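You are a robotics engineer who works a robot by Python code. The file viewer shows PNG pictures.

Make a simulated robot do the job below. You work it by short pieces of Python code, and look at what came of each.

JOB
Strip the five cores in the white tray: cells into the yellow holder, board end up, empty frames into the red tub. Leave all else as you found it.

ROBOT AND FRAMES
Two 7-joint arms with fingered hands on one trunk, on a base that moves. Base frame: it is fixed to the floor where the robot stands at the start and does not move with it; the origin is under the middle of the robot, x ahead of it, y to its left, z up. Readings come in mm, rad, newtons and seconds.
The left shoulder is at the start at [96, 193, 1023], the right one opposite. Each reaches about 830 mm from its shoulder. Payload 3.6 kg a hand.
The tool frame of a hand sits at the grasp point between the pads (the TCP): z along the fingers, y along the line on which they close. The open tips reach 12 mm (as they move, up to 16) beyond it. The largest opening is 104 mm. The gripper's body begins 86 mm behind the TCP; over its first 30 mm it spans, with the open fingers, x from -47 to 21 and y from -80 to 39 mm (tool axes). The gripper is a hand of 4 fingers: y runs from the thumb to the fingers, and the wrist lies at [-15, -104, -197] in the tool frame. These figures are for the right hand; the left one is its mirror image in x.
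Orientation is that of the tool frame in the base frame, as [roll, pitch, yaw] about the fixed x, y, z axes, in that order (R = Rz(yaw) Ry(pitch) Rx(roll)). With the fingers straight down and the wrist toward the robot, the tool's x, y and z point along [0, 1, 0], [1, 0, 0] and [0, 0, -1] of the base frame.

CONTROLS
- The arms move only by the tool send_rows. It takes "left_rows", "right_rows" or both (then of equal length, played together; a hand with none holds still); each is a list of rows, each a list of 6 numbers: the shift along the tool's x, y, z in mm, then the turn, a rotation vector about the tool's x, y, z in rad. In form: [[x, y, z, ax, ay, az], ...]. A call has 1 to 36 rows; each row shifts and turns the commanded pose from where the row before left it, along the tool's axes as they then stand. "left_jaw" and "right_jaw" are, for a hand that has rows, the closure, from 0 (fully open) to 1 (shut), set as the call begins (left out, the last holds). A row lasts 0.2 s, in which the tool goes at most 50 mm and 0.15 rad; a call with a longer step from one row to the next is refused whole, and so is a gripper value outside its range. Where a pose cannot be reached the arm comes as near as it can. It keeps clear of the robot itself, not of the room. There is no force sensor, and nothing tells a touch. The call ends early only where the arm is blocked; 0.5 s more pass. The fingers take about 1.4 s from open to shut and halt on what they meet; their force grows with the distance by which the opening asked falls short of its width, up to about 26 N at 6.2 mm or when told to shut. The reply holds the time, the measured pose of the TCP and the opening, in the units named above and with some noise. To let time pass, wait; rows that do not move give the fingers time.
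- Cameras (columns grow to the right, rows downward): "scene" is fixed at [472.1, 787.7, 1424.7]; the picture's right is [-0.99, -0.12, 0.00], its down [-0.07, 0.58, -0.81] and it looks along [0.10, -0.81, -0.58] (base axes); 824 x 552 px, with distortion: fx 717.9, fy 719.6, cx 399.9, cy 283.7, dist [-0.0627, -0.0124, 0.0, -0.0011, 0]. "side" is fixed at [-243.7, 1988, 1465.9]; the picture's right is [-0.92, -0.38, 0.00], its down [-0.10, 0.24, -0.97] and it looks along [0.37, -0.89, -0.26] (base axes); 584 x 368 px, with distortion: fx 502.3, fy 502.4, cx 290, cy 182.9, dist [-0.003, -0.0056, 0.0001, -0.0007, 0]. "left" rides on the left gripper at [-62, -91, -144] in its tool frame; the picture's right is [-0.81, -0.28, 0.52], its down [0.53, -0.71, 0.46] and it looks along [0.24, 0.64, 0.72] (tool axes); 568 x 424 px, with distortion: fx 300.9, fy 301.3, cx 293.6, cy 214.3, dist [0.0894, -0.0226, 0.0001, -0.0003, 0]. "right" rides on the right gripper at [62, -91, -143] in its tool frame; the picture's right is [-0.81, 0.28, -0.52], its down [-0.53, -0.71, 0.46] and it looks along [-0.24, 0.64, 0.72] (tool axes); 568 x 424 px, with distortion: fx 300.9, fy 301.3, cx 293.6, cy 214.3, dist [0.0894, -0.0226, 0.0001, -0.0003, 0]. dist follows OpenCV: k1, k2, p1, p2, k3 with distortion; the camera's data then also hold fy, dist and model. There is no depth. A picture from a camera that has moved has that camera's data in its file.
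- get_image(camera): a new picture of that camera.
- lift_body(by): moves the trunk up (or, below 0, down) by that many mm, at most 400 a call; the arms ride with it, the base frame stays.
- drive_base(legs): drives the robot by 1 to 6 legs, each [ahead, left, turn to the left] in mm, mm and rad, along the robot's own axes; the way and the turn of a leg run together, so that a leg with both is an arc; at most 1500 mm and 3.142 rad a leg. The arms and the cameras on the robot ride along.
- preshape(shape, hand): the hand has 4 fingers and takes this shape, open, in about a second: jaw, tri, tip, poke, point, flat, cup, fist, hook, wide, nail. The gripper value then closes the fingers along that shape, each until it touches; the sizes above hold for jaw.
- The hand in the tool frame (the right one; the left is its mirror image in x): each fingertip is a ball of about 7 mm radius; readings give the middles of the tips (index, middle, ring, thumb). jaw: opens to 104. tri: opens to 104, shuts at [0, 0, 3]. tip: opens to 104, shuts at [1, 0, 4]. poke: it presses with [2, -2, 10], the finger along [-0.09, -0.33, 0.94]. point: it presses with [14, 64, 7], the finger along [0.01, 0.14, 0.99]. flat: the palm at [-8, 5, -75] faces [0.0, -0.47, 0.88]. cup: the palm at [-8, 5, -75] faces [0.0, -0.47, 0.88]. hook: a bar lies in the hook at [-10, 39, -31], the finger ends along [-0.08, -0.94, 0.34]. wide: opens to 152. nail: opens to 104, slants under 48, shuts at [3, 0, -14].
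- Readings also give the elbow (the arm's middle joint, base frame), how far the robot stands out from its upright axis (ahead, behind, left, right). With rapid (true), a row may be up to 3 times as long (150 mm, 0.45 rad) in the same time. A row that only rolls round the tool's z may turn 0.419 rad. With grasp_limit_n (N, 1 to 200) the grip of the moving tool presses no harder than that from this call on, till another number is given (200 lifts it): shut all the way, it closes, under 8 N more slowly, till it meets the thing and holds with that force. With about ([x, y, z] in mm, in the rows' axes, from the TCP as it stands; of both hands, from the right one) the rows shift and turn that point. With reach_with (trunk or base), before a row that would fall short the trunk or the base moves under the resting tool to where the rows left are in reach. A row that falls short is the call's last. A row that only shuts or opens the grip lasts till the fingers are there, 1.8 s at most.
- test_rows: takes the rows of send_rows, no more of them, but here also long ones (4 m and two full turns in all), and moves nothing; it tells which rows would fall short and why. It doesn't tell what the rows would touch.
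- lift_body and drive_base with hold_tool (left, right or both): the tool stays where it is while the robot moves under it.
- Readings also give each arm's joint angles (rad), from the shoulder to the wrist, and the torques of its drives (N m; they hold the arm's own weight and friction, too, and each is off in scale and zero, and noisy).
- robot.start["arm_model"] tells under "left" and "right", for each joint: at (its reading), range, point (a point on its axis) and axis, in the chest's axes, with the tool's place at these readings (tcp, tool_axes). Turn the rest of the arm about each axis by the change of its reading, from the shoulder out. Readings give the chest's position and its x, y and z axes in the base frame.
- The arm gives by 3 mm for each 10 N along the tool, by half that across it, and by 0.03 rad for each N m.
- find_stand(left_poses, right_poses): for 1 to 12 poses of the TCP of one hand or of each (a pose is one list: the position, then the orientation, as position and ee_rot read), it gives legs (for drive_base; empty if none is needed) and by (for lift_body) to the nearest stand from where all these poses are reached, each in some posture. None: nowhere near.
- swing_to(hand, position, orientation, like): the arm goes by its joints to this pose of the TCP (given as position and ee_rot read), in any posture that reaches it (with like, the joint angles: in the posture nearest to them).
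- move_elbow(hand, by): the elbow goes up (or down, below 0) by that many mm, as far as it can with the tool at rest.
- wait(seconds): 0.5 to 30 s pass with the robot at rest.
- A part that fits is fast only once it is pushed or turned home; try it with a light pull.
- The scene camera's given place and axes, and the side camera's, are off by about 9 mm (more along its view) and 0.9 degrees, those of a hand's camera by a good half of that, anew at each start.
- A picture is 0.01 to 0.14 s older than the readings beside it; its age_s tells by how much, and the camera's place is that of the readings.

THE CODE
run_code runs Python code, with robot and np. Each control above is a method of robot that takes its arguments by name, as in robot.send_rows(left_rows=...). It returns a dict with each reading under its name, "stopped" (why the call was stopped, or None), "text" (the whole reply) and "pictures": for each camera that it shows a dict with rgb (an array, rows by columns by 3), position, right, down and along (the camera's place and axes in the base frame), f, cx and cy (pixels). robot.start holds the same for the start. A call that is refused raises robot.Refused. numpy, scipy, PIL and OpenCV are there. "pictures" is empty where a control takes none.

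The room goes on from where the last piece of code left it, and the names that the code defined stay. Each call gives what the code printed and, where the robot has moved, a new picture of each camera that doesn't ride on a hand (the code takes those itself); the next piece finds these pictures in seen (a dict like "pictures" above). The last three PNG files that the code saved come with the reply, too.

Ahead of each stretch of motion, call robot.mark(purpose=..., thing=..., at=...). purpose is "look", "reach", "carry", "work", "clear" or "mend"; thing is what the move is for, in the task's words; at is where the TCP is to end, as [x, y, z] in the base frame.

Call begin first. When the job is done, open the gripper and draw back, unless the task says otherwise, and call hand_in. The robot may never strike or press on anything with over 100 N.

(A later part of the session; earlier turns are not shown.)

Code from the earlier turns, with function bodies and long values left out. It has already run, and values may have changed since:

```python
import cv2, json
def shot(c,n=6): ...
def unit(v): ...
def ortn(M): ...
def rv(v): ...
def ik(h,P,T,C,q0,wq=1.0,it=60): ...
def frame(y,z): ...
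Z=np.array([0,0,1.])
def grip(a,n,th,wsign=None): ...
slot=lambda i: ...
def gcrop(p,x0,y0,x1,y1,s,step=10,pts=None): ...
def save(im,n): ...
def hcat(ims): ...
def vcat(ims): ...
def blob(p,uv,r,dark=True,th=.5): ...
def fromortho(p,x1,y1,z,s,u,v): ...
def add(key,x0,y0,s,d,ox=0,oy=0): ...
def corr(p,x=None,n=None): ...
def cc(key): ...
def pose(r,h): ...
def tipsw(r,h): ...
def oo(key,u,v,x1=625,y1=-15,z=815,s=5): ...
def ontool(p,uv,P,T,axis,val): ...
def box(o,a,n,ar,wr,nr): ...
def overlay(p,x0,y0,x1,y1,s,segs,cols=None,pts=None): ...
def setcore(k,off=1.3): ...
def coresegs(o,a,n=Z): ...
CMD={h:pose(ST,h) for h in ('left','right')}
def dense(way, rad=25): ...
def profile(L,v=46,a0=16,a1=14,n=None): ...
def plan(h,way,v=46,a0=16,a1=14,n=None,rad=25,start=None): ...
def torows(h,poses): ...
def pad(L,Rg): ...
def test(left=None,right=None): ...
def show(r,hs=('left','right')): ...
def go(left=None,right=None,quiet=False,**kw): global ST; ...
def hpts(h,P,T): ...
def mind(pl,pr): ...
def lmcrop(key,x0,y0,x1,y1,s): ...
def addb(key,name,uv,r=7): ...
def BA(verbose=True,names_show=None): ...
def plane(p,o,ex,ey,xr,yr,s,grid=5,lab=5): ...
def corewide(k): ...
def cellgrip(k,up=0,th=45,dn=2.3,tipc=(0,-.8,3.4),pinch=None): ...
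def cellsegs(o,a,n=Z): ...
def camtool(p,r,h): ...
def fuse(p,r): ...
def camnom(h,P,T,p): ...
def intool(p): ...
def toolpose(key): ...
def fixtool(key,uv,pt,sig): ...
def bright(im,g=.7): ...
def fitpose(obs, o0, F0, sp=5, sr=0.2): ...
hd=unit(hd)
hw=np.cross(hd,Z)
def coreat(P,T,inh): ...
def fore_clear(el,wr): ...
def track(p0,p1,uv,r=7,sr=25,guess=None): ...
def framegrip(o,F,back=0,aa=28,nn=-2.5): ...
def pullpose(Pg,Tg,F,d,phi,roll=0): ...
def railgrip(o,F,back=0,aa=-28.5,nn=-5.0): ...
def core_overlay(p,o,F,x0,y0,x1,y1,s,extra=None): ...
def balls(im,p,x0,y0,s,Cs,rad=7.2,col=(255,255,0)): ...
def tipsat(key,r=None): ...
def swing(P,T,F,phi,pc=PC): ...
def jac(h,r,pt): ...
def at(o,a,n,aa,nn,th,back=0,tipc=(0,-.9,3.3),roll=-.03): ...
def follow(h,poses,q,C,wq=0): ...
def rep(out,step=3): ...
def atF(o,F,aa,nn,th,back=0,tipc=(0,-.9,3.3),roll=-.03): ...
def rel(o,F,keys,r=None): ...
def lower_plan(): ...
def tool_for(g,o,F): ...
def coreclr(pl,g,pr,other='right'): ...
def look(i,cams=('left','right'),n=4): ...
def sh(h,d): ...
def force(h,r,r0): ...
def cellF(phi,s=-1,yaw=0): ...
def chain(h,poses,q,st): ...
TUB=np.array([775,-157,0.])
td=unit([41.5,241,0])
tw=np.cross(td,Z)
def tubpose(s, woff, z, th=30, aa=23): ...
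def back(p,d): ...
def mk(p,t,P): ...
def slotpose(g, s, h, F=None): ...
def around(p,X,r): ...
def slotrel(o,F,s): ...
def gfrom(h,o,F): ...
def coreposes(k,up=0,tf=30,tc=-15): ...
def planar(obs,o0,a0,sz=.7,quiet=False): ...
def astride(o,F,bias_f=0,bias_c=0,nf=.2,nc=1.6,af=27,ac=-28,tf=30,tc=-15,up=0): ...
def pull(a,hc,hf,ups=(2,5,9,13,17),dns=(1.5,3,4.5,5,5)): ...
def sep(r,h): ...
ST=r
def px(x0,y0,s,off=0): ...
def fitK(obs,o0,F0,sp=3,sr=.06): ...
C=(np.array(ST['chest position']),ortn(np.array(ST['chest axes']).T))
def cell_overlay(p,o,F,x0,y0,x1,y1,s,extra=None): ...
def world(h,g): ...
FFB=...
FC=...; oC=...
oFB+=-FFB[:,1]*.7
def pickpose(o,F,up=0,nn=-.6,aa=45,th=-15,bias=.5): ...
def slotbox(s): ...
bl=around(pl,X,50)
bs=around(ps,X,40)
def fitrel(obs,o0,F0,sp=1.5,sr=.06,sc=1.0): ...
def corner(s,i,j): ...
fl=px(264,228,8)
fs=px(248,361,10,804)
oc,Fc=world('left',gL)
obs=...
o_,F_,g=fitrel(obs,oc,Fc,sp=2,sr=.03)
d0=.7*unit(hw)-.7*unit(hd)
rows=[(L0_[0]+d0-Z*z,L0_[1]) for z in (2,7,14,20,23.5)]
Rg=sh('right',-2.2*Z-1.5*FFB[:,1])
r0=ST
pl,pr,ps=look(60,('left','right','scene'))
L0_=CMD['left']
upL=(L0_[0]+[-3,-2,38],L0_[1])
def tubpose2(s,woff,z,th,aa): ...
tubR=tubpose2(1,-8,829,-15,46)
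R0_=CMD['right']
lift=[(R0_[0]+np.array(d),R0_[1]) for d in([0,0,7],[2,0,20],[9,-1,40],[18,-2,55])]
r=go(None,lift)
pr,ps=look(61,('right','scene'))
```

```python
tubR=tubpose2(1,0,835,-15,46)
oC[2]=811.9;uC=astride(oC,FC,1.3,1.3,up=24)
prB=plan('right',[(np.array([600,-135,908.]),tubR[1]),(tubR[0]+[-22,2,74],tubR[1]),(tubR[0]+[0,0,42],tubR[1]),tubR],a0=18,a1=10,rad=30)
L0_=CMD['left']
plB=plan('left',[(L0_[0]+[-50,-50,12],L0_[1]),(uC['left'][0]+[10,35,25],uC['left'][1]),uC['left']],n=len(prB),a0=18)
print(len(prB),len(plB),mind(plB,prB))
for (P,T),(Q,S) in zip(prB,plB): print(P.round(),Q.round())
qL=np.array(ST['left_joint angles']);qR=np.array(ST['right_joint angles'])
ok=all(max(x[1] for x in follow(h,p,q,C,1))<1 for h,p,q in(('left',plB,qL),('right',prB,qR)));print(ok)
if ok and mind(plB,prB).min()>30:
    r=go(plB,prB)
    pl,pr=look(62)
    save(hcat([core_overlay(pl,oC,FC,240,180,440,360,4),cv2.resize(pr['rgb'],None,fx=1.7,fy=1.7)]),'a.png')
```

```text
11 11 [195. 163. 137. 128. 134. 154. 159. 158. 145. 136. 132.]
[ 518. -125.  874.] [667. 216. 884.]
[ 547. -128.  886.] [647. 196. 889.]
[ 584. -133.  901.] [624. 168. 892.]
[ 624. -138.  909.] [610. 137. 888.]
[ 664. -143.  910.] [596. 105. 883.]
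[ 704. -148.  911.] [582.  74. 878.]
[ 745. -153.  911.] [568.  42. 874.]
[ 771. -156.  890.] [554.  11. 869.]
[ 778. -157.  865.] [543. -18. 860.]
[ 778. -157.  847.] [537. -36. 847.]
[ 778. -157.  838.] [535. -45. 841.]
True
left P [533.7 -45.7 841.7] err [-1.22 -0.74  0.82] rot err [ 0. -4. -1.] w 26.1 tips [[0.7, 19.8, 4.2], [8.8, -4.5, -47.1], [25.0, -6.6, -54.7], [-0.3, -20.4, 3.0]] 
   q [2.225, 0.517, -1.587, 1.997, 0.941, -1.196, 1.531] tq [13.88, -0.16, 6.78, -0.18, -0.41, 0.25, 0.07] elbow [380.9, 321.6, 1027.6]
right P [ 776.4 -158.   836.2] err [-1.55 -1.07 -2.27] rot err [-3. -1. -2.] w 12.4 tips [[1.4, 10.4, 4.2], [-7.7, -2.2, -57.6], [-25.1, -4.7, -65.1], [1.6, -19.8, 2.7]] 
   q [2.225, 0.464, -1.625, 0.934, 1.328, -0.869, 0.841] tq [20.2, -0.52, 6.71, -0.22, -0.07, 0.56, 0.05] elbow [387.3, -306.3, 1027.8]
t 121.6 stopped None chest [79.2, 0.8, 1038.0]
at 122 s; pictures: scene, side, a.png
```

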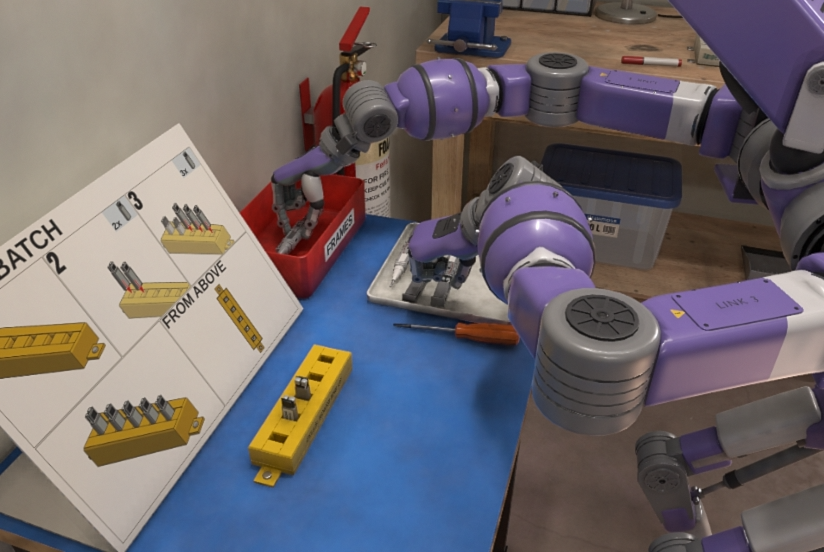

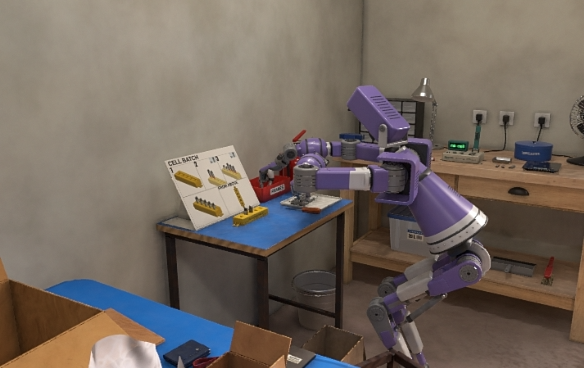

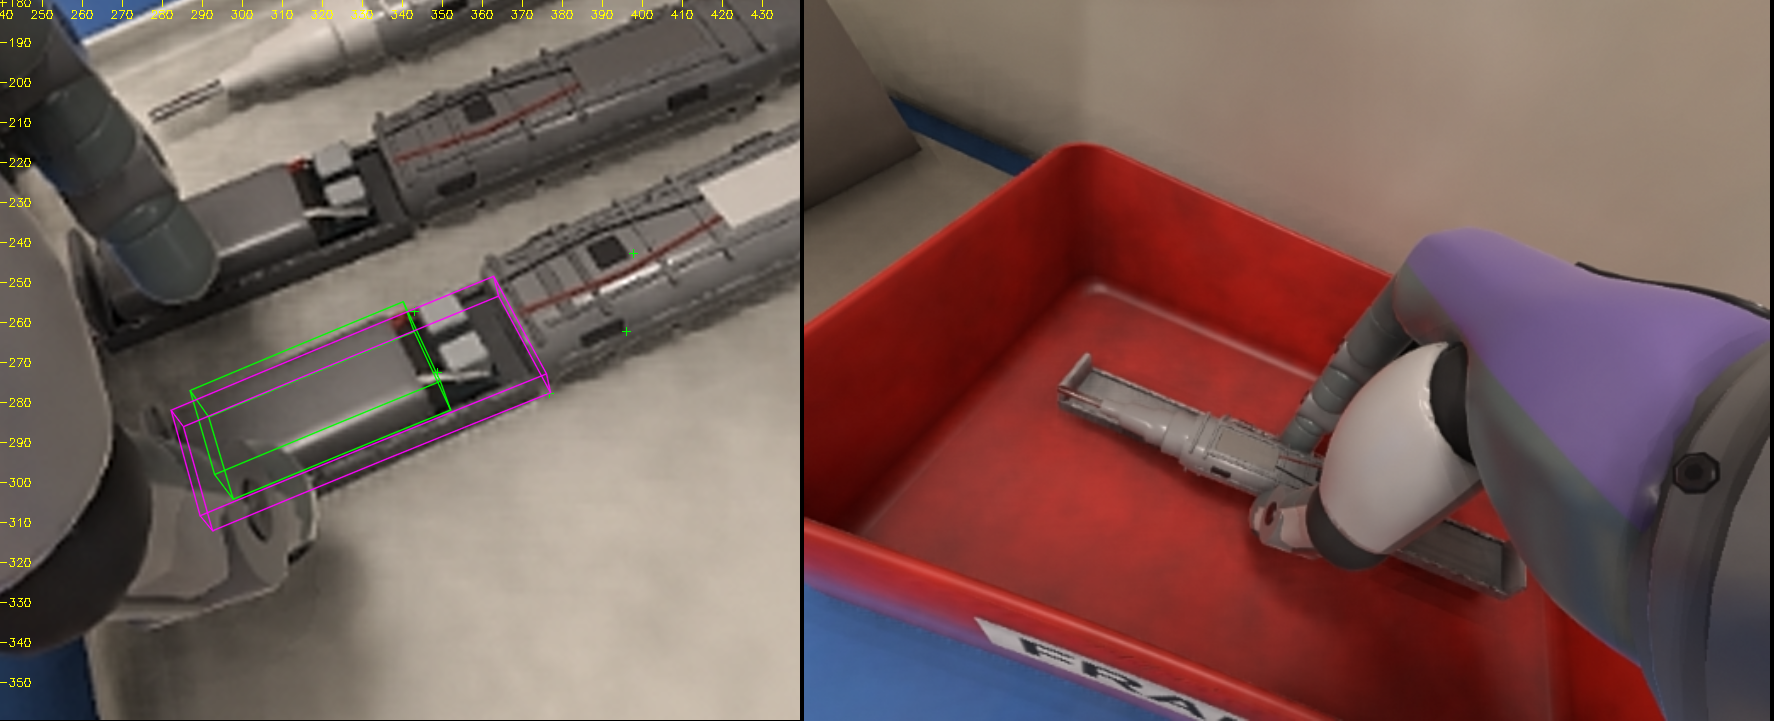

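```python
fl=px(240,180,4)
oC0=oC.copy();oC0[2]=812.6
oC,FC=planar([(pl,'cf',fl(440,312)),(pl,'cn',fl(465,349)),(pl,'white',fl(420,378)),(pl,'red',fl(398,321)),(pl,'chip',fl(608,251)),(pl,'m1',fl(601,332))],oC0,FC[:,0],.01)
oD,FD=planar([(pl,'cf',fl(333,158)),(pl,'cn',fl(346,191)),(pl,'white',fl(306,211)),(pl,'red',fl(297,166)),(pl,'chip',fl(479,108)),(pl,'m1',fl(457,183)),(pl,'m2',fl(687,99))],np.array([570,-72,812.6]),unit([-.21,-.98,0]),.01)
print('D rel C',(oD-oC)@FC,(oD+FD[:,0]*27-oC)@FC)
uC=astride(oC,FC,1.3,1.3,up=22);u2=astride(oC,FC,1.3,1.3,up=55)
R0_=CMD['right'];upR=(R0_[0]+[0,-4,52],R0_[1])
mk('clear','empty frame of the second core, left in the tub',upR[0])
r=go(None,[R0_]*3+plan('right',[upR],a0=14,a1=22),right_jaw=.745)
pr1=plan('right',[(upR[0]+[-30,0,16],upR[1]),(u2['right'][0]+[50,-25,15],u2['right'][1]),uC['right']],a0=22,a1=12,rad=30)
print(mind(None,pr1),[P.round().tolist() for P,T in pr1])
pr,=look(63,('right',));save(pr['rgb'],'a.png')
```

```text
res [ 0.6 -0.7 -0.1  0.3  0.1  0.1 -1.4  0.2 -0.   0.5  0.8 -0.5] o [531.16 -70.4  812.6 ] a [-0.13 -0.99  0.  ]
res [ 0.  -0.3 -0.1 -0.2 -0.4  0.1 -1.9 -0.2  0.   1.4  2.6 -1.  -0.4  0.2] o [569.25 -70.96 812.6 ] a [-0.22 -0.97  0.  ]
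D rel C [-4.34 37.85 -0.  ] [22.54 35.3  -0.  ]
right P [ 777.4 -160.5  889.3] err [-0.55  0.43 -1.17] rot err [-1. -1. -2.] w 27.3 tips [[0.3, 19.9, 3.7], [-9.2, -3.9, -47.2], [-24.3, -7.3, -54.9], [0.3, -21.9, 3.3]] 
   q [2.295, 0.457, -1.574, 0.909, 1.361, -0.967, 0.787] tq [19.14, -0.8, 6.18, 0.16, -0.17, 0.68, 0.09] elbow [387.5, -304.1, 1050.3]
t 124.2 stopped None chest [79.2, 0.7, 1038.0]
[155. 136. 107.  84.  62.  43.  21.  10.   7.] [[761.0, -161.0, 899.0], [724.0, -156.0, 904.0], [684.0, -147.0, 899.0], [645.0, -139.0, 894.0], [606.0, -130.0, 889.0], [569.0, -120.0, 879.0], [547.0, -109.0, 858.0], [533.0, -102.0, 845.0], [526.0, -99.0, 838.0]]
at 124 s; pictures: scene, side, a.png
```

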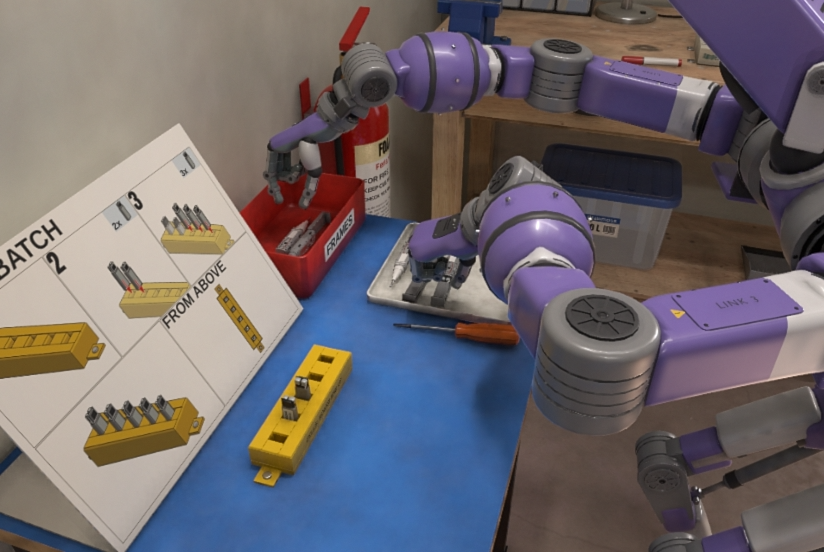

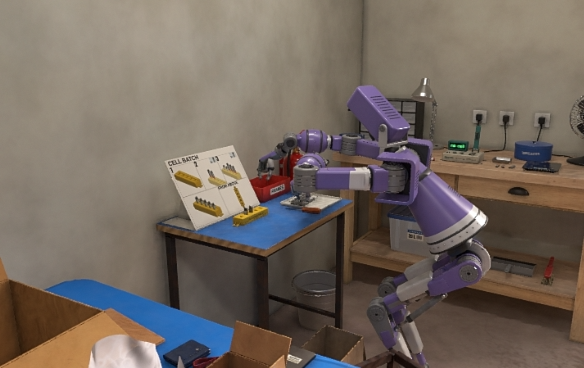

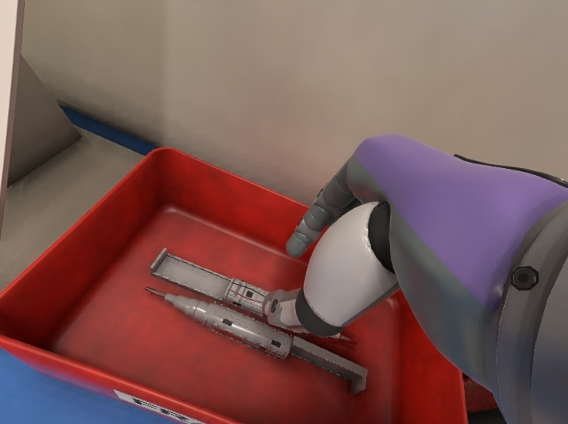

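```python
mk('reach','third core: its frame with the right hand, its cell with the left',astride(oC,FC)['left'][0])
r=go([uC['left']],pr1,right_jaw=.78)
pl,pr=look(64)
save(hcat([gcrop(pl,260,200,430,340,5),gcrop(pr,160,200,330,340,5)]),'a.png')
```

```text
left P [533.5 -41.7 841.8] err [ 0.03 -0.14  2.22] rot err [ 2. -3. -7.] w 26.1 tips [[0.7, 19.8, 4.2], [8.8, -4.5, -47.1], [25.0, -6.6, -54.7], [-0.3, -20.4, 3.0]] 
   q [2.225, 0.52, -1.583, 2.011, 0.929, -1.225, 1.569] tq [13.18, -0.21, 6.66, 0.31, -0.51, 0.33, 0.14] elbow [383.5, 321.7, 1027.5]
right P [525.8 -97.9 838.9] err [-0.27  0.84  1.07] rot err [ 5. -0. -1.] w 21.8 tips [[-0.4, 18.4, 3.9], [-9.2, -3.9, -47.2], [-24.3, -7.3, -54.9], [0.1, -19.3, 2.7]] 
   q [2.178, 1.065, -1.63, 2.269, 0.824, -0.97, 1.763] tq [10.76, 0.1, 7.66, 1.06, -0.46, 0.44, 0.02] elbow [268.8, -451.4, 1014.3]
t 126.5 stopped None chest [79.9, -0.2, 1035.7]
at 126 s; pictures: scene, side, a.png
```

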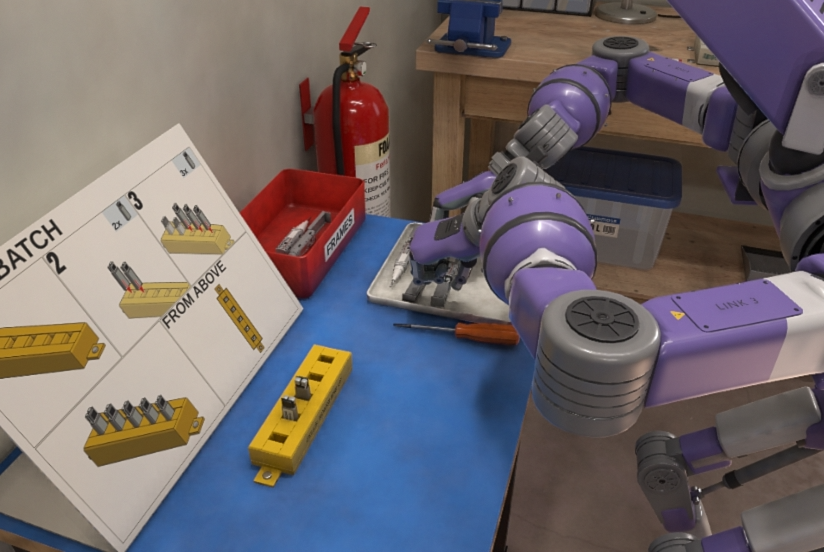

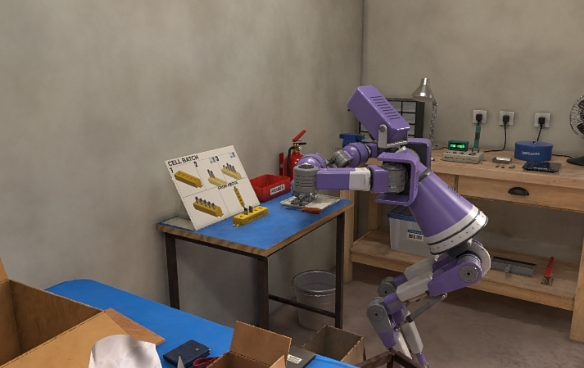

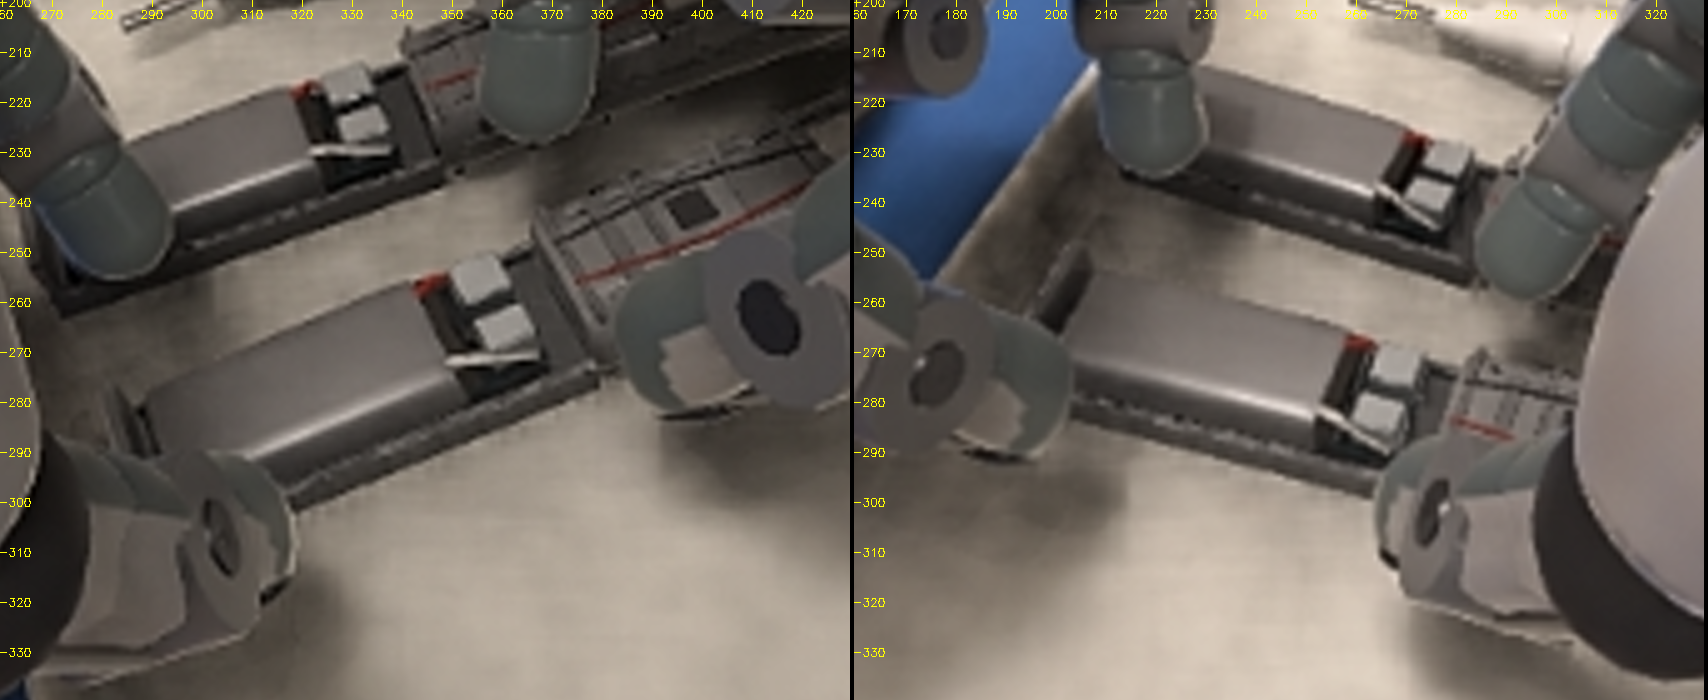

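```python
fl=px(260,200,5);fr=px(160,200,5,854)
ol=[(pl,'cf',fl(479,276)),(pl,'cn',fl(506,326)),(pl,'white',fl(450,359)),(pl,'red',fl(420,288)),(pl,'chip',fl(692,207)),(pl,'tp',fl(143,391))]
orr=[(pr,'cf',fr(1394,363)),(pr,'cn',fr(1379,411)),(pr,'white',fr(1322,411)),(pr,'red',fr(1347,342)),(pr,'tp',fr(1099,275))]
o1,F1=planar(ol,oC,FC[:,0],.01);o2,F2=planar(orr,oC,FC[:,0],.01);o3,F3=planar(ol+orr,oC,FC[:,0],.01)
rel(o3,F3,['L64','R64'])
```

```text
res [ 0.2 -0.3  0.2 -0.1  0.1  0.  -0.5  0.  -0.3  0.4  0.3  0. ] o [532.54 -72.1  812.6 ] a [-0.13 -0.99  0.  ]
res [ 0.7  0.1  0.3  0.6 -0.4 -0.5 -0.2 -0.2 -0.5 -0.2] o [532.77 -73.78 812.6 ] a [-0.1  -0.99  0.  ]
res [ 1.  -1.1  1.  -0.9  1.  -0.8  0.2 -0.7  0.3 -0.6  1.1 -0.3 -0.7  0.3 -1.4  0.7 -2.1 -0.6 -1.5 -0.2 -1.3 -1. ] o [532.69 -72.78 812.6 ] a [-0.12 -0.99  0.  ]
left [[-31.8, 17.7, 25.1], [-53.0, -7.9, 71.9], [-70.6, -9.9, 75.0], [-31.5, -22.5, 25.3]]
  T in core [[-0.97, 0.01, 0.26], [0.02, 1.0, 0.03], [-0.26, 0.03, -0.97]] P [534.3 -40.4 841.4] cmd [533.5 -41.6 839.6]
right [[26.0, 15.2, 22.2], [58.6, -9.0, 61.4], [75.4, -12.8, 60.4], [25.1, -22.5, 22.6]]
  T in core [[-0.86, 0.03, -0.5], [0.01, 1.0, 0.04], [0.5, 0.02, -0.86]] P [526.2 -99.3 837.9] cmd [526.1 -98.7 837.8]
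at 126 s; pictures: none, as the robot has not moved
```

```python
oC=np.array([532.1,-73.0,812.6]);aC=unit([-.125,-.992,0]);FC=np.array([aC,np.cross(Z,aC),Z]).T
def descend(o,F,bf=.3,bc=.3,nf=-.2,nc=1.7,**kw):
    ps_=[astride(o,F,bf,bc,nf=nf,nc=nc,up=u) for u in (12,4,0)]
    return go([p['left'] for p in ps_],[p['right'] for p in ps_],**kw)
r0=ST;r=descend(oC,FC)
print(force('left',r,r0),force('right',r,r0))
pl,pr=look(65)
save(hcat([core_overlay(pl,oC,FC,260,190,430,330,5),core_overlay(pr,oC,FC,160,190,330,330,5)]),'a.png')
rel(oC,FC,['L65','R65'])
```

```text
left P [535.2 -44.2 819. ] err [-0.11  0.07  1.32] rot err [-0. -2. -2.] w 26.1 tips [[0.7, 19.8, 4.2], [8.8, -4.5, -47.1], [25.0, -6.6, -54.7], [-0.3, -20.4, 3.0]] 
   q [2.203, 0.506, -1.632, 2.002, 0.873, -1.199, 1.611] tq [13.64, -0.56, 6.64, 0.64, -0.58, 0.29, 0.16] elbow [382.4, 317.4, 1019.9]
right P [ 528.3 -100.9  816.9] err [0.2  0.57 1.47] rot err [ 5. -0. -3.] w 21.8 tips [[-0.4, 18.4, 3.9], [-9.2, -3.9, -47.2], [-24.3, -7.3, -54.9], [1.2, -18.8, 3.2]] 
   q [2.147, 1.063, -1.672, 2.248, 0.754, -0.925, 1.784] tq [10.47, 0.04, 6.37, 0.98, -0.21, 0.15, -0.02] elbow [272.3, -451.7, 1009.0]
t 127.4 stopped None chest [79.5, -0.2, 1035.4]
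[ 0.76  0.02 -0.8 ] [0.17 0.18 1.78]
left [[-29.9, 19.6, 3.3], [-50.7, -6.4, 50.0], [-68.3, -8.7, 53.1], [-29.0, -20.7, 3.4]]
  T in core [[-0.97, -0.01, 0.26], [0.0, 1.0, 0.03], [-0.26, 0.03, -0.97]] P [535.5 -43.  819.5] cmd [535.3 -44.3 817.7]
right [[26.9, 18.4, 2.0], [59.7, -5.7, 41.1], [76.6, -9.4, 40.0], [25.1, -18.8, 2.4]]
  T in core [[-0.86, 0.02, -0.5], [0.0, 1.0, 0.03], [0.5, 0.03, -0.86]] P [ 528.5 -100.9  817.7] cmd [ 528.1 -101.5  815.4]
at 127 s; pictures: scene, side, a.png
```

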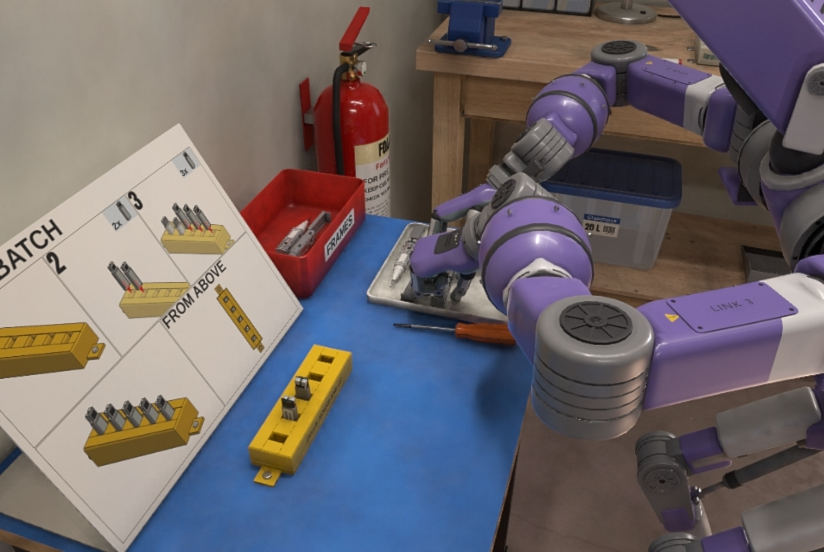

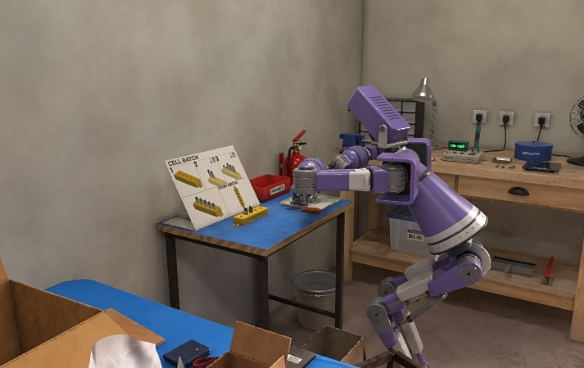

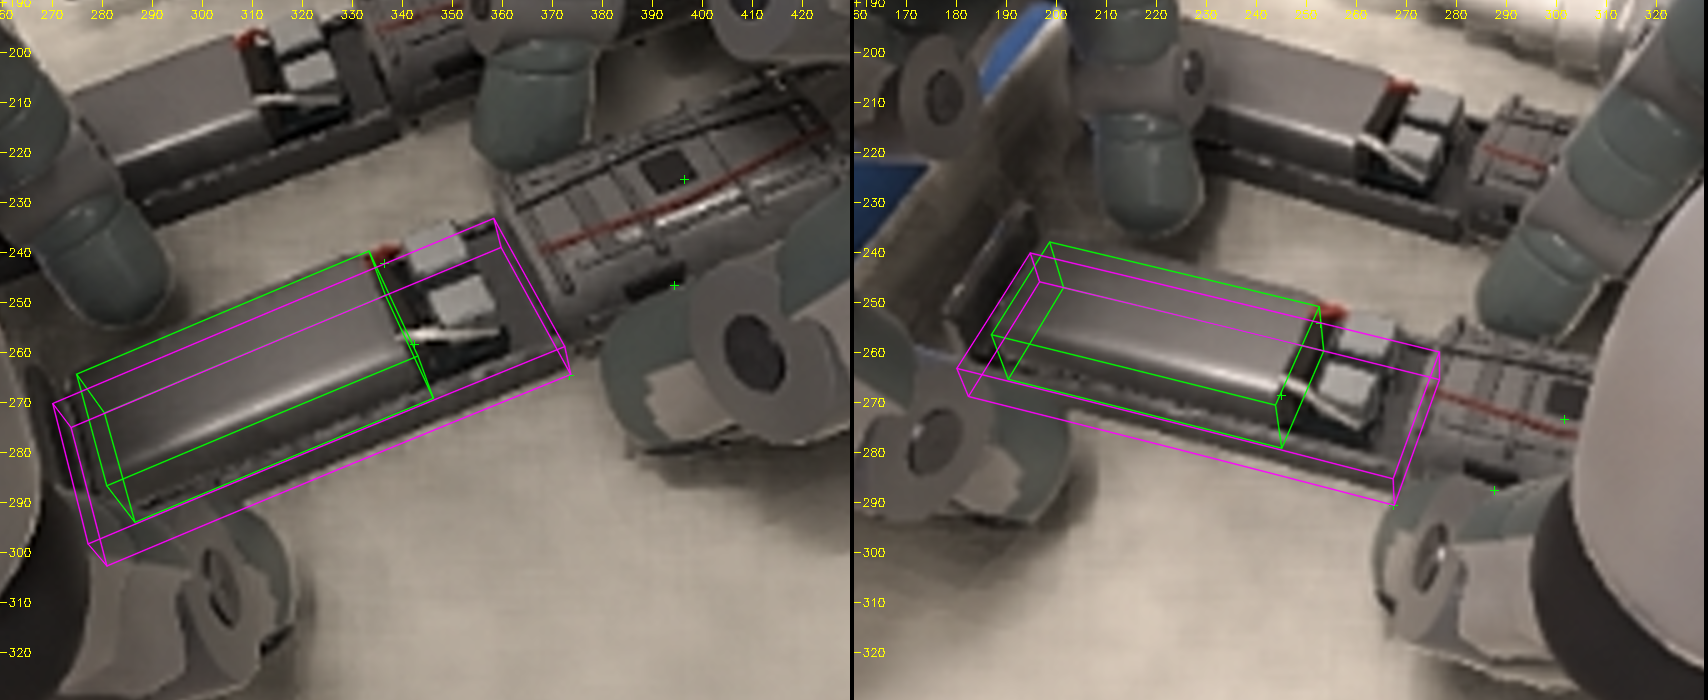

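```python
r49=ST;Lg=CMD['left'];Rg=sh('right',-1.2*Z)
mk('work','cell of the third core, pulled out of its frame',Lg[0]+20*Z)
r=go([Lg]*7,[Rg]*7,left_jaw=1.0,right_jaw=1.0,grasp_limit_n=200,quiet=True)
print(sep(r,'left'));print(sep(r,'right'))
pl,pr=look(66)
save(hcat([gcrop(pl,260,210,420,320,5.5),gcrop(pr,170,210,330,320,5.5)]),'a.png')
rel(oC,FC,['L66','R66'])
```

```text
(129.1, 'sep', np.float64(24.2), 'w', 10.6, [-1.0, 12.5, 3.9], [0.2, -11.6, 2.6], 'mid', np.float64(-53.6), 'dz', np.float64(-0.2), array([ 0.9, -1.8, -1.5]))
(129.1, 'sep', np.float64(28.2), 'w', 11.6, [0.9, 13.2, 4.4], [1.9, -14.9, 2.6], 'mid', np.float64(-55.4), 'dz', np.float64(2.0), array([-0.7, -0.3,  2.3]))
left [[-28.7, 13.0, 3.9], [-53.2, -5.0, 56.3], [-70.5, -9.0, 60.5], [-30.0, -11.2, 4.0]]
  T in core [[-0.97, -0.01, 0.26], [0.0, 1.0, 0.03], [-0.26, 0.03, -0.97]] P [536.3 -42.7 819.6] cmd [535.3 -44.3 817.7]
right [[26.0, 13.5, 1.2], [63.5, -5.3, 47.9], [82.3, -6.6, 47.1], [25.5, -14.6, 2.5]]
  T in core [[-0.86, 0.02, -0.5], [0.0, 1.0, 0.03], [0.5, 0.03, -0.86]] P [ 528.7 -101.5  816.8] cmd [ 528.1 -101.5  814.2]
at 129 s; pictures: scene, side, a.png
```

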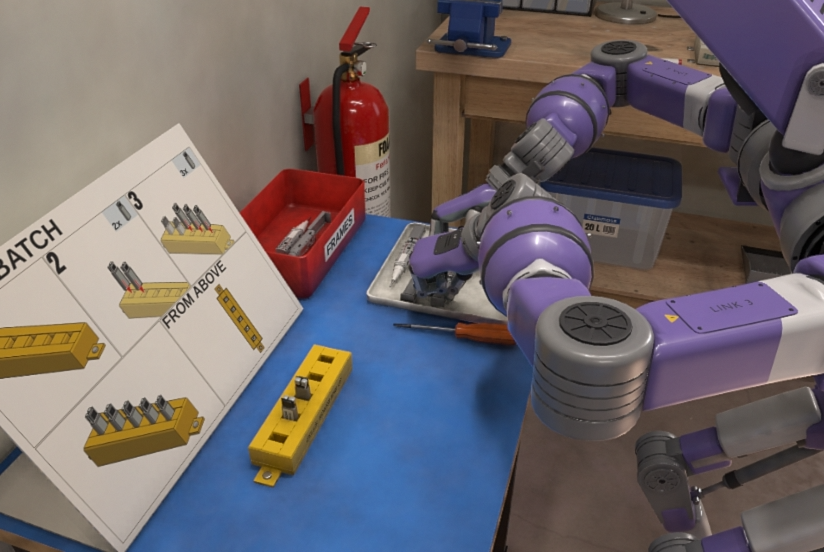

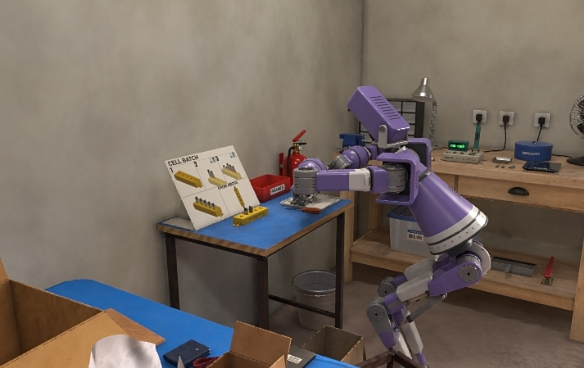

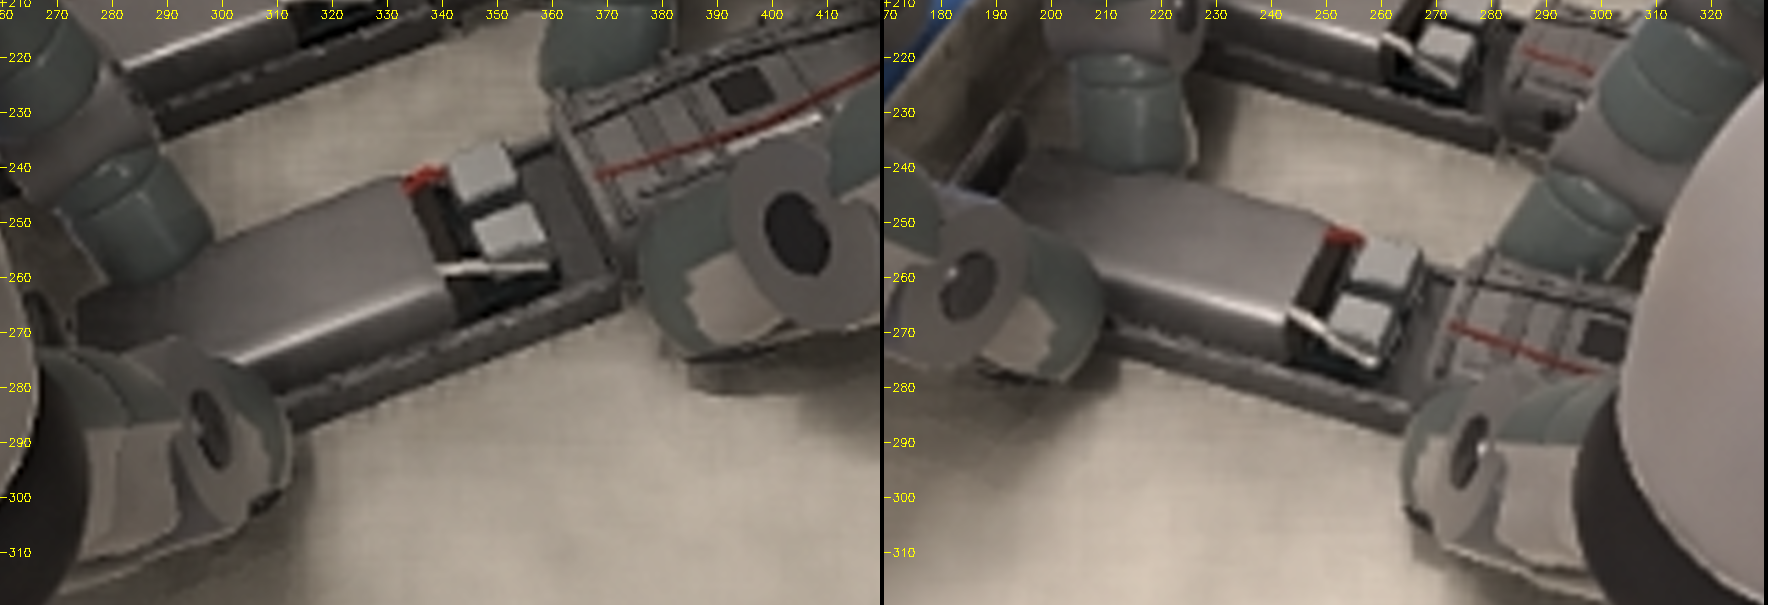

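```python
r=pull(aC,'left','right',ups=(.3,.8,1.5,2.5,4,8,15,21),dns=(0,.3,.8,1.5,2.5,4,5.5,5.5))
print(sep(r,'left'));print(sep(r,'right'))
pl,pr=look(67)
save(hcat([gcrop(pl,260,210,420,320,5.5),gcrop(pr,160,190,320,300,5.5)]),'a.png')
rel(oC,FC,['L67','R67'])
```

```text
left P [537.5 -43.4 839.6] err [ 1.88 -1.61  1.07] rot err [ 1. -3. -2.] w 10.6 tips [[-1.0, 12.5, 3.9], [7.5, -3.5, -58.9], [25.4, -3.9, -66.0], [-1.1, -11.8, 2.0]] 
   q [2.231, 0.51, -1.6, 2.0, 0.922, -1.218, 1.585] tq [13.51, -0.44, 6.52, 0.1, -0.52, 0.36, 0.09] elbow [381.7, 319.3, 1025.7]
right P [ 528.6 -100.2  815.7] err [0.39 0.46 6.91] rot err [ 4. -4. -0.] w 11.8 tips [[0.9, 13.2, 4.4], [-8.2, -2.9, -57.8], [-24.9, -4.1, -65.8], [3.8, -15.6, 2.8]] 
   q [2.14, 1.065, -1.67, 2.246, 0.749, -0.923, 1.78] tq [6.02, -0.99, 2.25, 0.66, 0.42, -0.49, -0.23] elbow [274.2, -450.1, 1010.1]
t 131.7 stopped None chest [78.1, -0.6, 1036.5]
(131.7, 'sep', np.float64(24.4), 'w', 10.6, [-1.0, 12.5, 3.9], [-1.1, -11.8, 2.0], 'mid', np.float64(-58.9), 'dz', np.float64(1.1), array([-1.4,  0.5,  0.9]))
(131.7, 'sep', np.float64(29.0), 'w', 11.8, [0.9, 13.2, 4.4], [3.8, -15.6, 2.8], 'mid', np.float64(-57.8), 'dz', np.float64(6.9), array([-1.9, -2.8, 11.2]))
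left [[-28.6, 12.4, 23.3], [-52.9, -5.6, 81.3], [-72.0, -6.2, 83.5], [-28.9, -12.0, 24.4]]
  T in core [[-0.97, -0.01, 0.26], [0.0, 1.0, 0.03], [-0.26, 0.03, -0.97]] P [535.7 -42.7 839. ] cmd [535.6 -41.8 838.5]
right [[24.5, 12.3, 0.7], [63.3, -5.9, 49.4], [81.8, -7.4, 47.9], [22.3, -16.5, 2.7]]
  T in core [[-0.86, 0.02, -0.5], [0.0, 1.0, 0.03], [0.5, 0.03, -0.86]] P [527.7 -99.9 816.3] cmd [ 528.2 -100.7  808.8]
at 132 s; pictures: scene, side, a.png
```

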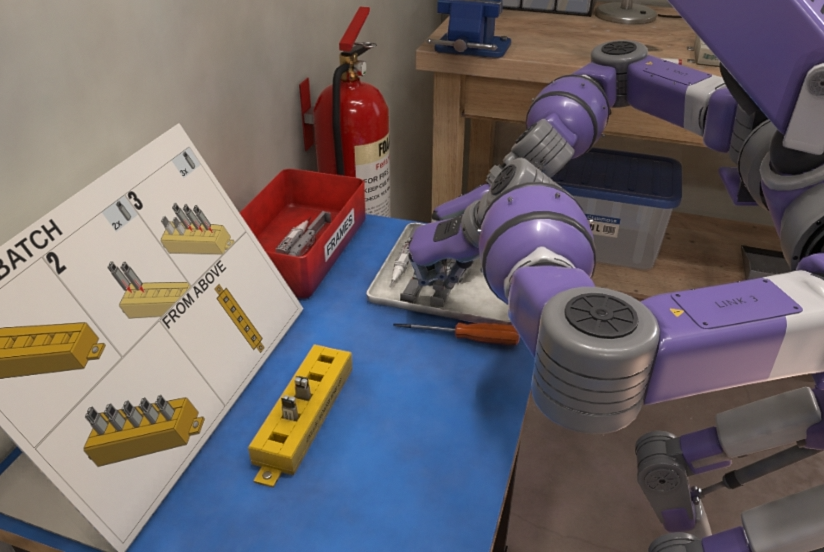

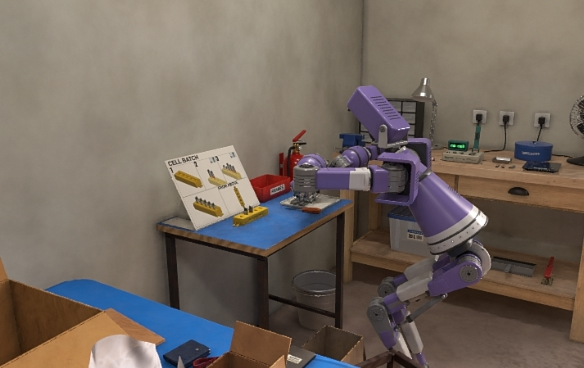

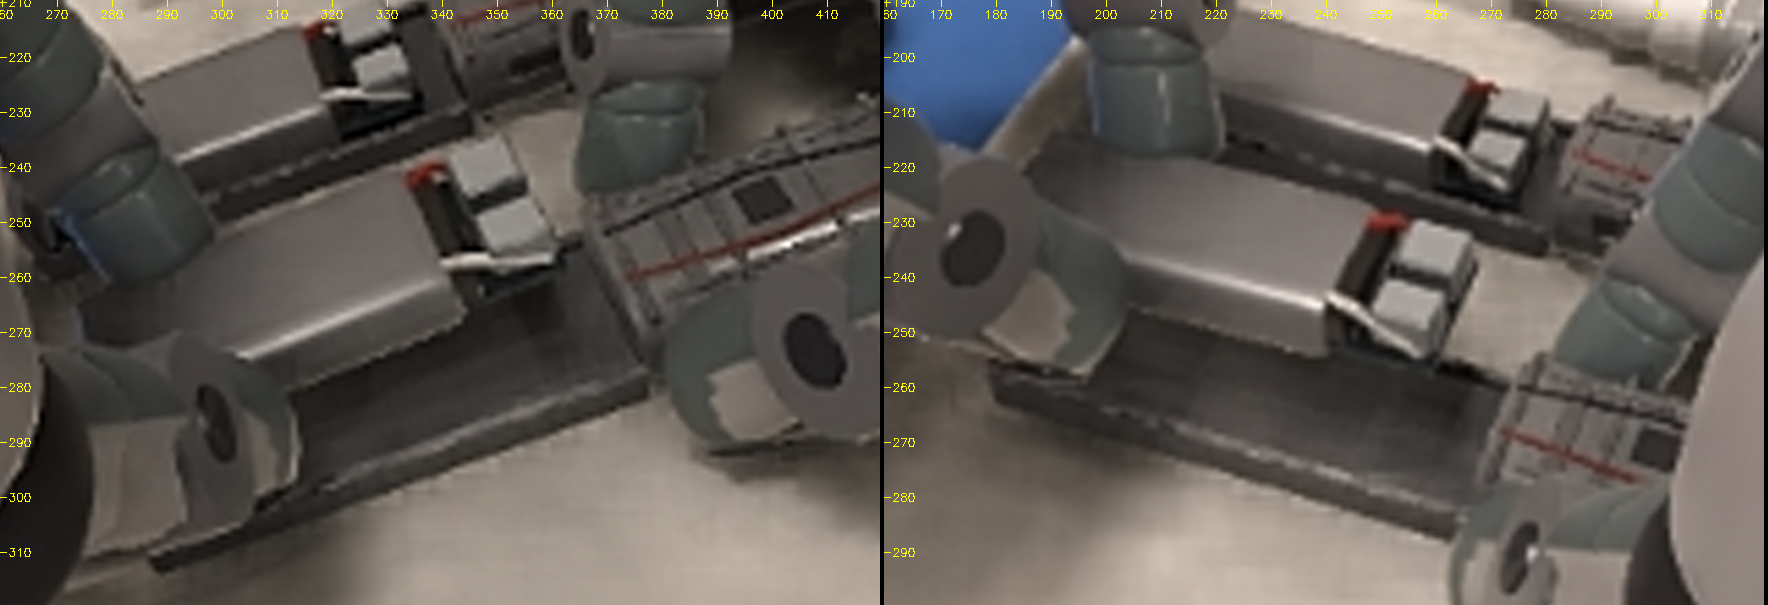

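```python
fl=px(260,210,5.5);fr=px(160,190,5.5,884)
obs=[('L67','cf',fl(486,165)),('L67','cn',fl(516,223)),('L67','white',fl(446,261)),('L67','red',fl(411,181)),('L67','tp',fl(78,303)),
('R67','cf',fr(1434,245)),('R67','cn',fr(1409,305)),('R67','white',fr(1331,299)),('R67','red',fr(1372,221)),('R67','tp',fr(1054,132))]
tp=tipsat('L67');o0=(tp[0]+tp[3])/2+FC@[28.7,0,-3.5]
o_,F_,g=fitrel(obs,o0,FC,sp=.8,sr=.05);gC=g['left']
PRa=np.array([528.2,-100.3,816.0]);TR=CMD['right'][1]
gF=(TR.T@(oC+[0,0,.5]-PRa),TR.T@FC)
oH=np.array([595,100,895.]);FH=rv(unit(hd)*np.radians(10))@cellF(53);Lh=tool_for(gC,oH,FH)
tubR=tubpose2(-1,27,836,30,24);print(tubR[0])
L0_=CMD['left'];un=(PRa+[0,0,-.7],TR)
wayR=[(PRa+[2,-10,30],TR),(np.array([600,-120,908.]),tubR[1]),(tubR[0]+[-22,0,74],tubR[1]),(tubR[0]+[0,0,42],tubR[1]),tubR]
pr1=[un,un]+plan('right',wayR,start=un,a0=12,a1=10,rad=25)
pl1=[(L0_[0]+[0,2,4],L0_[1]),(L0_[0]+[1,10,16],L0_[1])];pl1+=plan('left',[(L0_[0]+[10,50,42],L0_[1]),Lh],start=pl1[-1],n=len(pr1)-4,a0=24)
print(len(pl1),len(pr1),mind(pl1,pr1));print(coreclr(pl1,gF,pr1,'left'))
d=pad(pl1,pr1)
for (P,T),(Q,S) in zip(d['right'],d['left']):
    o_=P+T@gF[0];F_=T@gF[1];print(P.round(),(o_-42*F_[:,0]).round(),(o_+131*F_[:,0]).round(),Q.round())
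def okplan(pl_,pr_):
    Cc=(np.array(ST['chest position']),ortn(np.array(ST['chest axes']).T));out=[]
    for h,p in(('left',pl_),('right',pr_)):
        if p:
            o=follow(h,p,np.array(ST[h+'_joint angles']),Cc,1);out.append((h,round(max(x[1] for x in o),1),round(min(x[2] for x in o),2),round(min(fore_clear(x[3][3],x[3][5]) for x in o))))
    print(out);return all(x[1]<1 and x[3]>80 for x in out)
okplan(pl1,pr1)
```

```text
res [-0.  -0.3  0.  -0.   0.1  0.3 -0.3 -0.2  0.2  0.1  0.3  0.6  0.1  0.2 -0.1 -0.4 -0.2 -0.2  0.1 -0.1] shifts [ 0.1 -0.1  0.1 -0.2 -1.4 -0.4] moved [-1.  -0.1  0.2] [-0.4 -0.1 -0.2]
left tips in thing [[-27.5, 12.3, 2.9], [-27.7, -12.0, 3.9]] true-cmd [ 0.2 -1.   0.6]
right tips in thing [[26.9, 12.4, -20.2], [24.8, -16.4, -18.4]] true-cmd [-0.7 -0.7  7.1]
[ 807.63 -143.64  839.11]
12 14 [ 16.  29.  49.  90. 116. 140. 171. 205. 238. 271. 291. 288. 280. 276.]
[  5.  17.  23.  43.  54.  83. 115. 151. 189. 228. 254. 263. 264. 265.]
[ 528. -100.  815.] [537. -31. 812.] [ 516. -203.  812.] [536. -40. 843.]
[ 528. -100.  815.] [537. -31. 812.] [ 516. -203.  812.] [537. -32. 855.]
[ 529. -104.  826.] [538. -35. 823.] [ 516. -207.  823.] [541. -14. 866.]
[ 534. -110.  848.] [544. -41. 845.] [ 522. -213.  845.] [549.  16. 880.]
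[ 559. -114.  872.] [569. -46. 869.] [ 545. -217.  869.] [556.  32. 879.]
[ 592. -119.  901.] [604. -50. 898.] [ 576. -221.  898.] [563.  47. 879.]
[ 635. -124.  909.] [647. -56. 906.] [ 617. -226.  906.] [569.  63. 878.]
[ 679. -130.  910.] [691. -62. 907.] [ 662. -232.  907.] [576.  79. 877.]
[ 723. -136.  911.] [735. -67. 908.] [ 706. -238.  908.] [583.  94. 877.]
[ 767. -141.  913.] [779. -73. 910.] [ 750. -243.  910.] [589. 109. 876.]
[ 798. -144.  895.] [810. -75. 892.] [ 781. -246.  892.] [593. 118. 876.]
[ 807. -144.  868.] [820. -75. 865.] [ 790. -246.  865.] [595. 123. 875.]
[ 808. -144.  849.] [820. -75. 846.] [ 791. -246.  846.] [595. 123. 875.]
[ 808. -144.  839.] [820. -75. 836.] [ 791. -246.  836.] [595. 123. 875.]
[('left', np.float64(0.0), np.float64(0.49), 149), ('right', np.float64(0.0), np.float64(0.27), 175)]
at 132 s; pictures: none, as the robot has not moved
```

```python
tubR=tubpose2(-1,4,838,30,24)
wayR=[(PRa+[2,-10,30],TR),(np.array([600,-118,908.]),tubR[1]),(tubR[0]+[-22,0,72],tubR[1]),(tubR[0]+[0,0,42],tubR[1]),tubR]
pr1=[un,un]+plan('right',wayR,start=un,a0=12,a1=10,rad=25)
if okplan(pl1,pr1):
    mk('carry','empty frame of the third core, into the red tub',tubR[0])
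    r=go(pl1,pr1,grasp_limit_n=12)
    pl,pr=look(68)
    save(hcat([gcrop(pl,260,210,420,320,5),cv2.resize(pr['rgb'],None,fx=1.6,fy=1.6)]),'a.png')
```

```text
[('left', np.float64(0.0), np.float64(0.49), 149), ('right', np.float64(0.0), np.float64(0.27), 175)]
left P [594.7 122.4 877.9] err [-0.48 -0.37  2.41] rot err [-4.  2.  2.] w 11.0 tips [[-1.0, 12.5, 3.9], [7.7, -2.3, -58.2], [25.4, -3.9, -66.0], [-1.8, -13.8, 2.8]] 
   q [1.761, 1.026, -1.169, 1.613, 2.196, -0.674, 0.504] tq [12.55, 2.9, 6.6, 1.06, 0.56, 0.58, 0.08] elbow [269.4, 446.4, 955.7]
right P [ 784.8 -138.2  841.4] err [-0.17  1.54  0.29] rot err [ 0. -1.  1.] w 13.1 tips [[0.3, 14.1, 3.6], [-8.2, -2.9, -57.8], [-25.7, -4.0, -63.8], [2.0, -15.7, 3.5]] 
   q [2.142, 0.503, -1.51, 0.918, 1.477, -0.728, 0.787] tq [19.75, 0.09, 6.6, 0.74, 0.09, 0.78, 0.07] elbow [381.9, -320.3, 1005.2]
t 135.7 stopped None chest [78.2, 0.2, 1036.5]
at 136 s; pictures: scene, side, a.png
```

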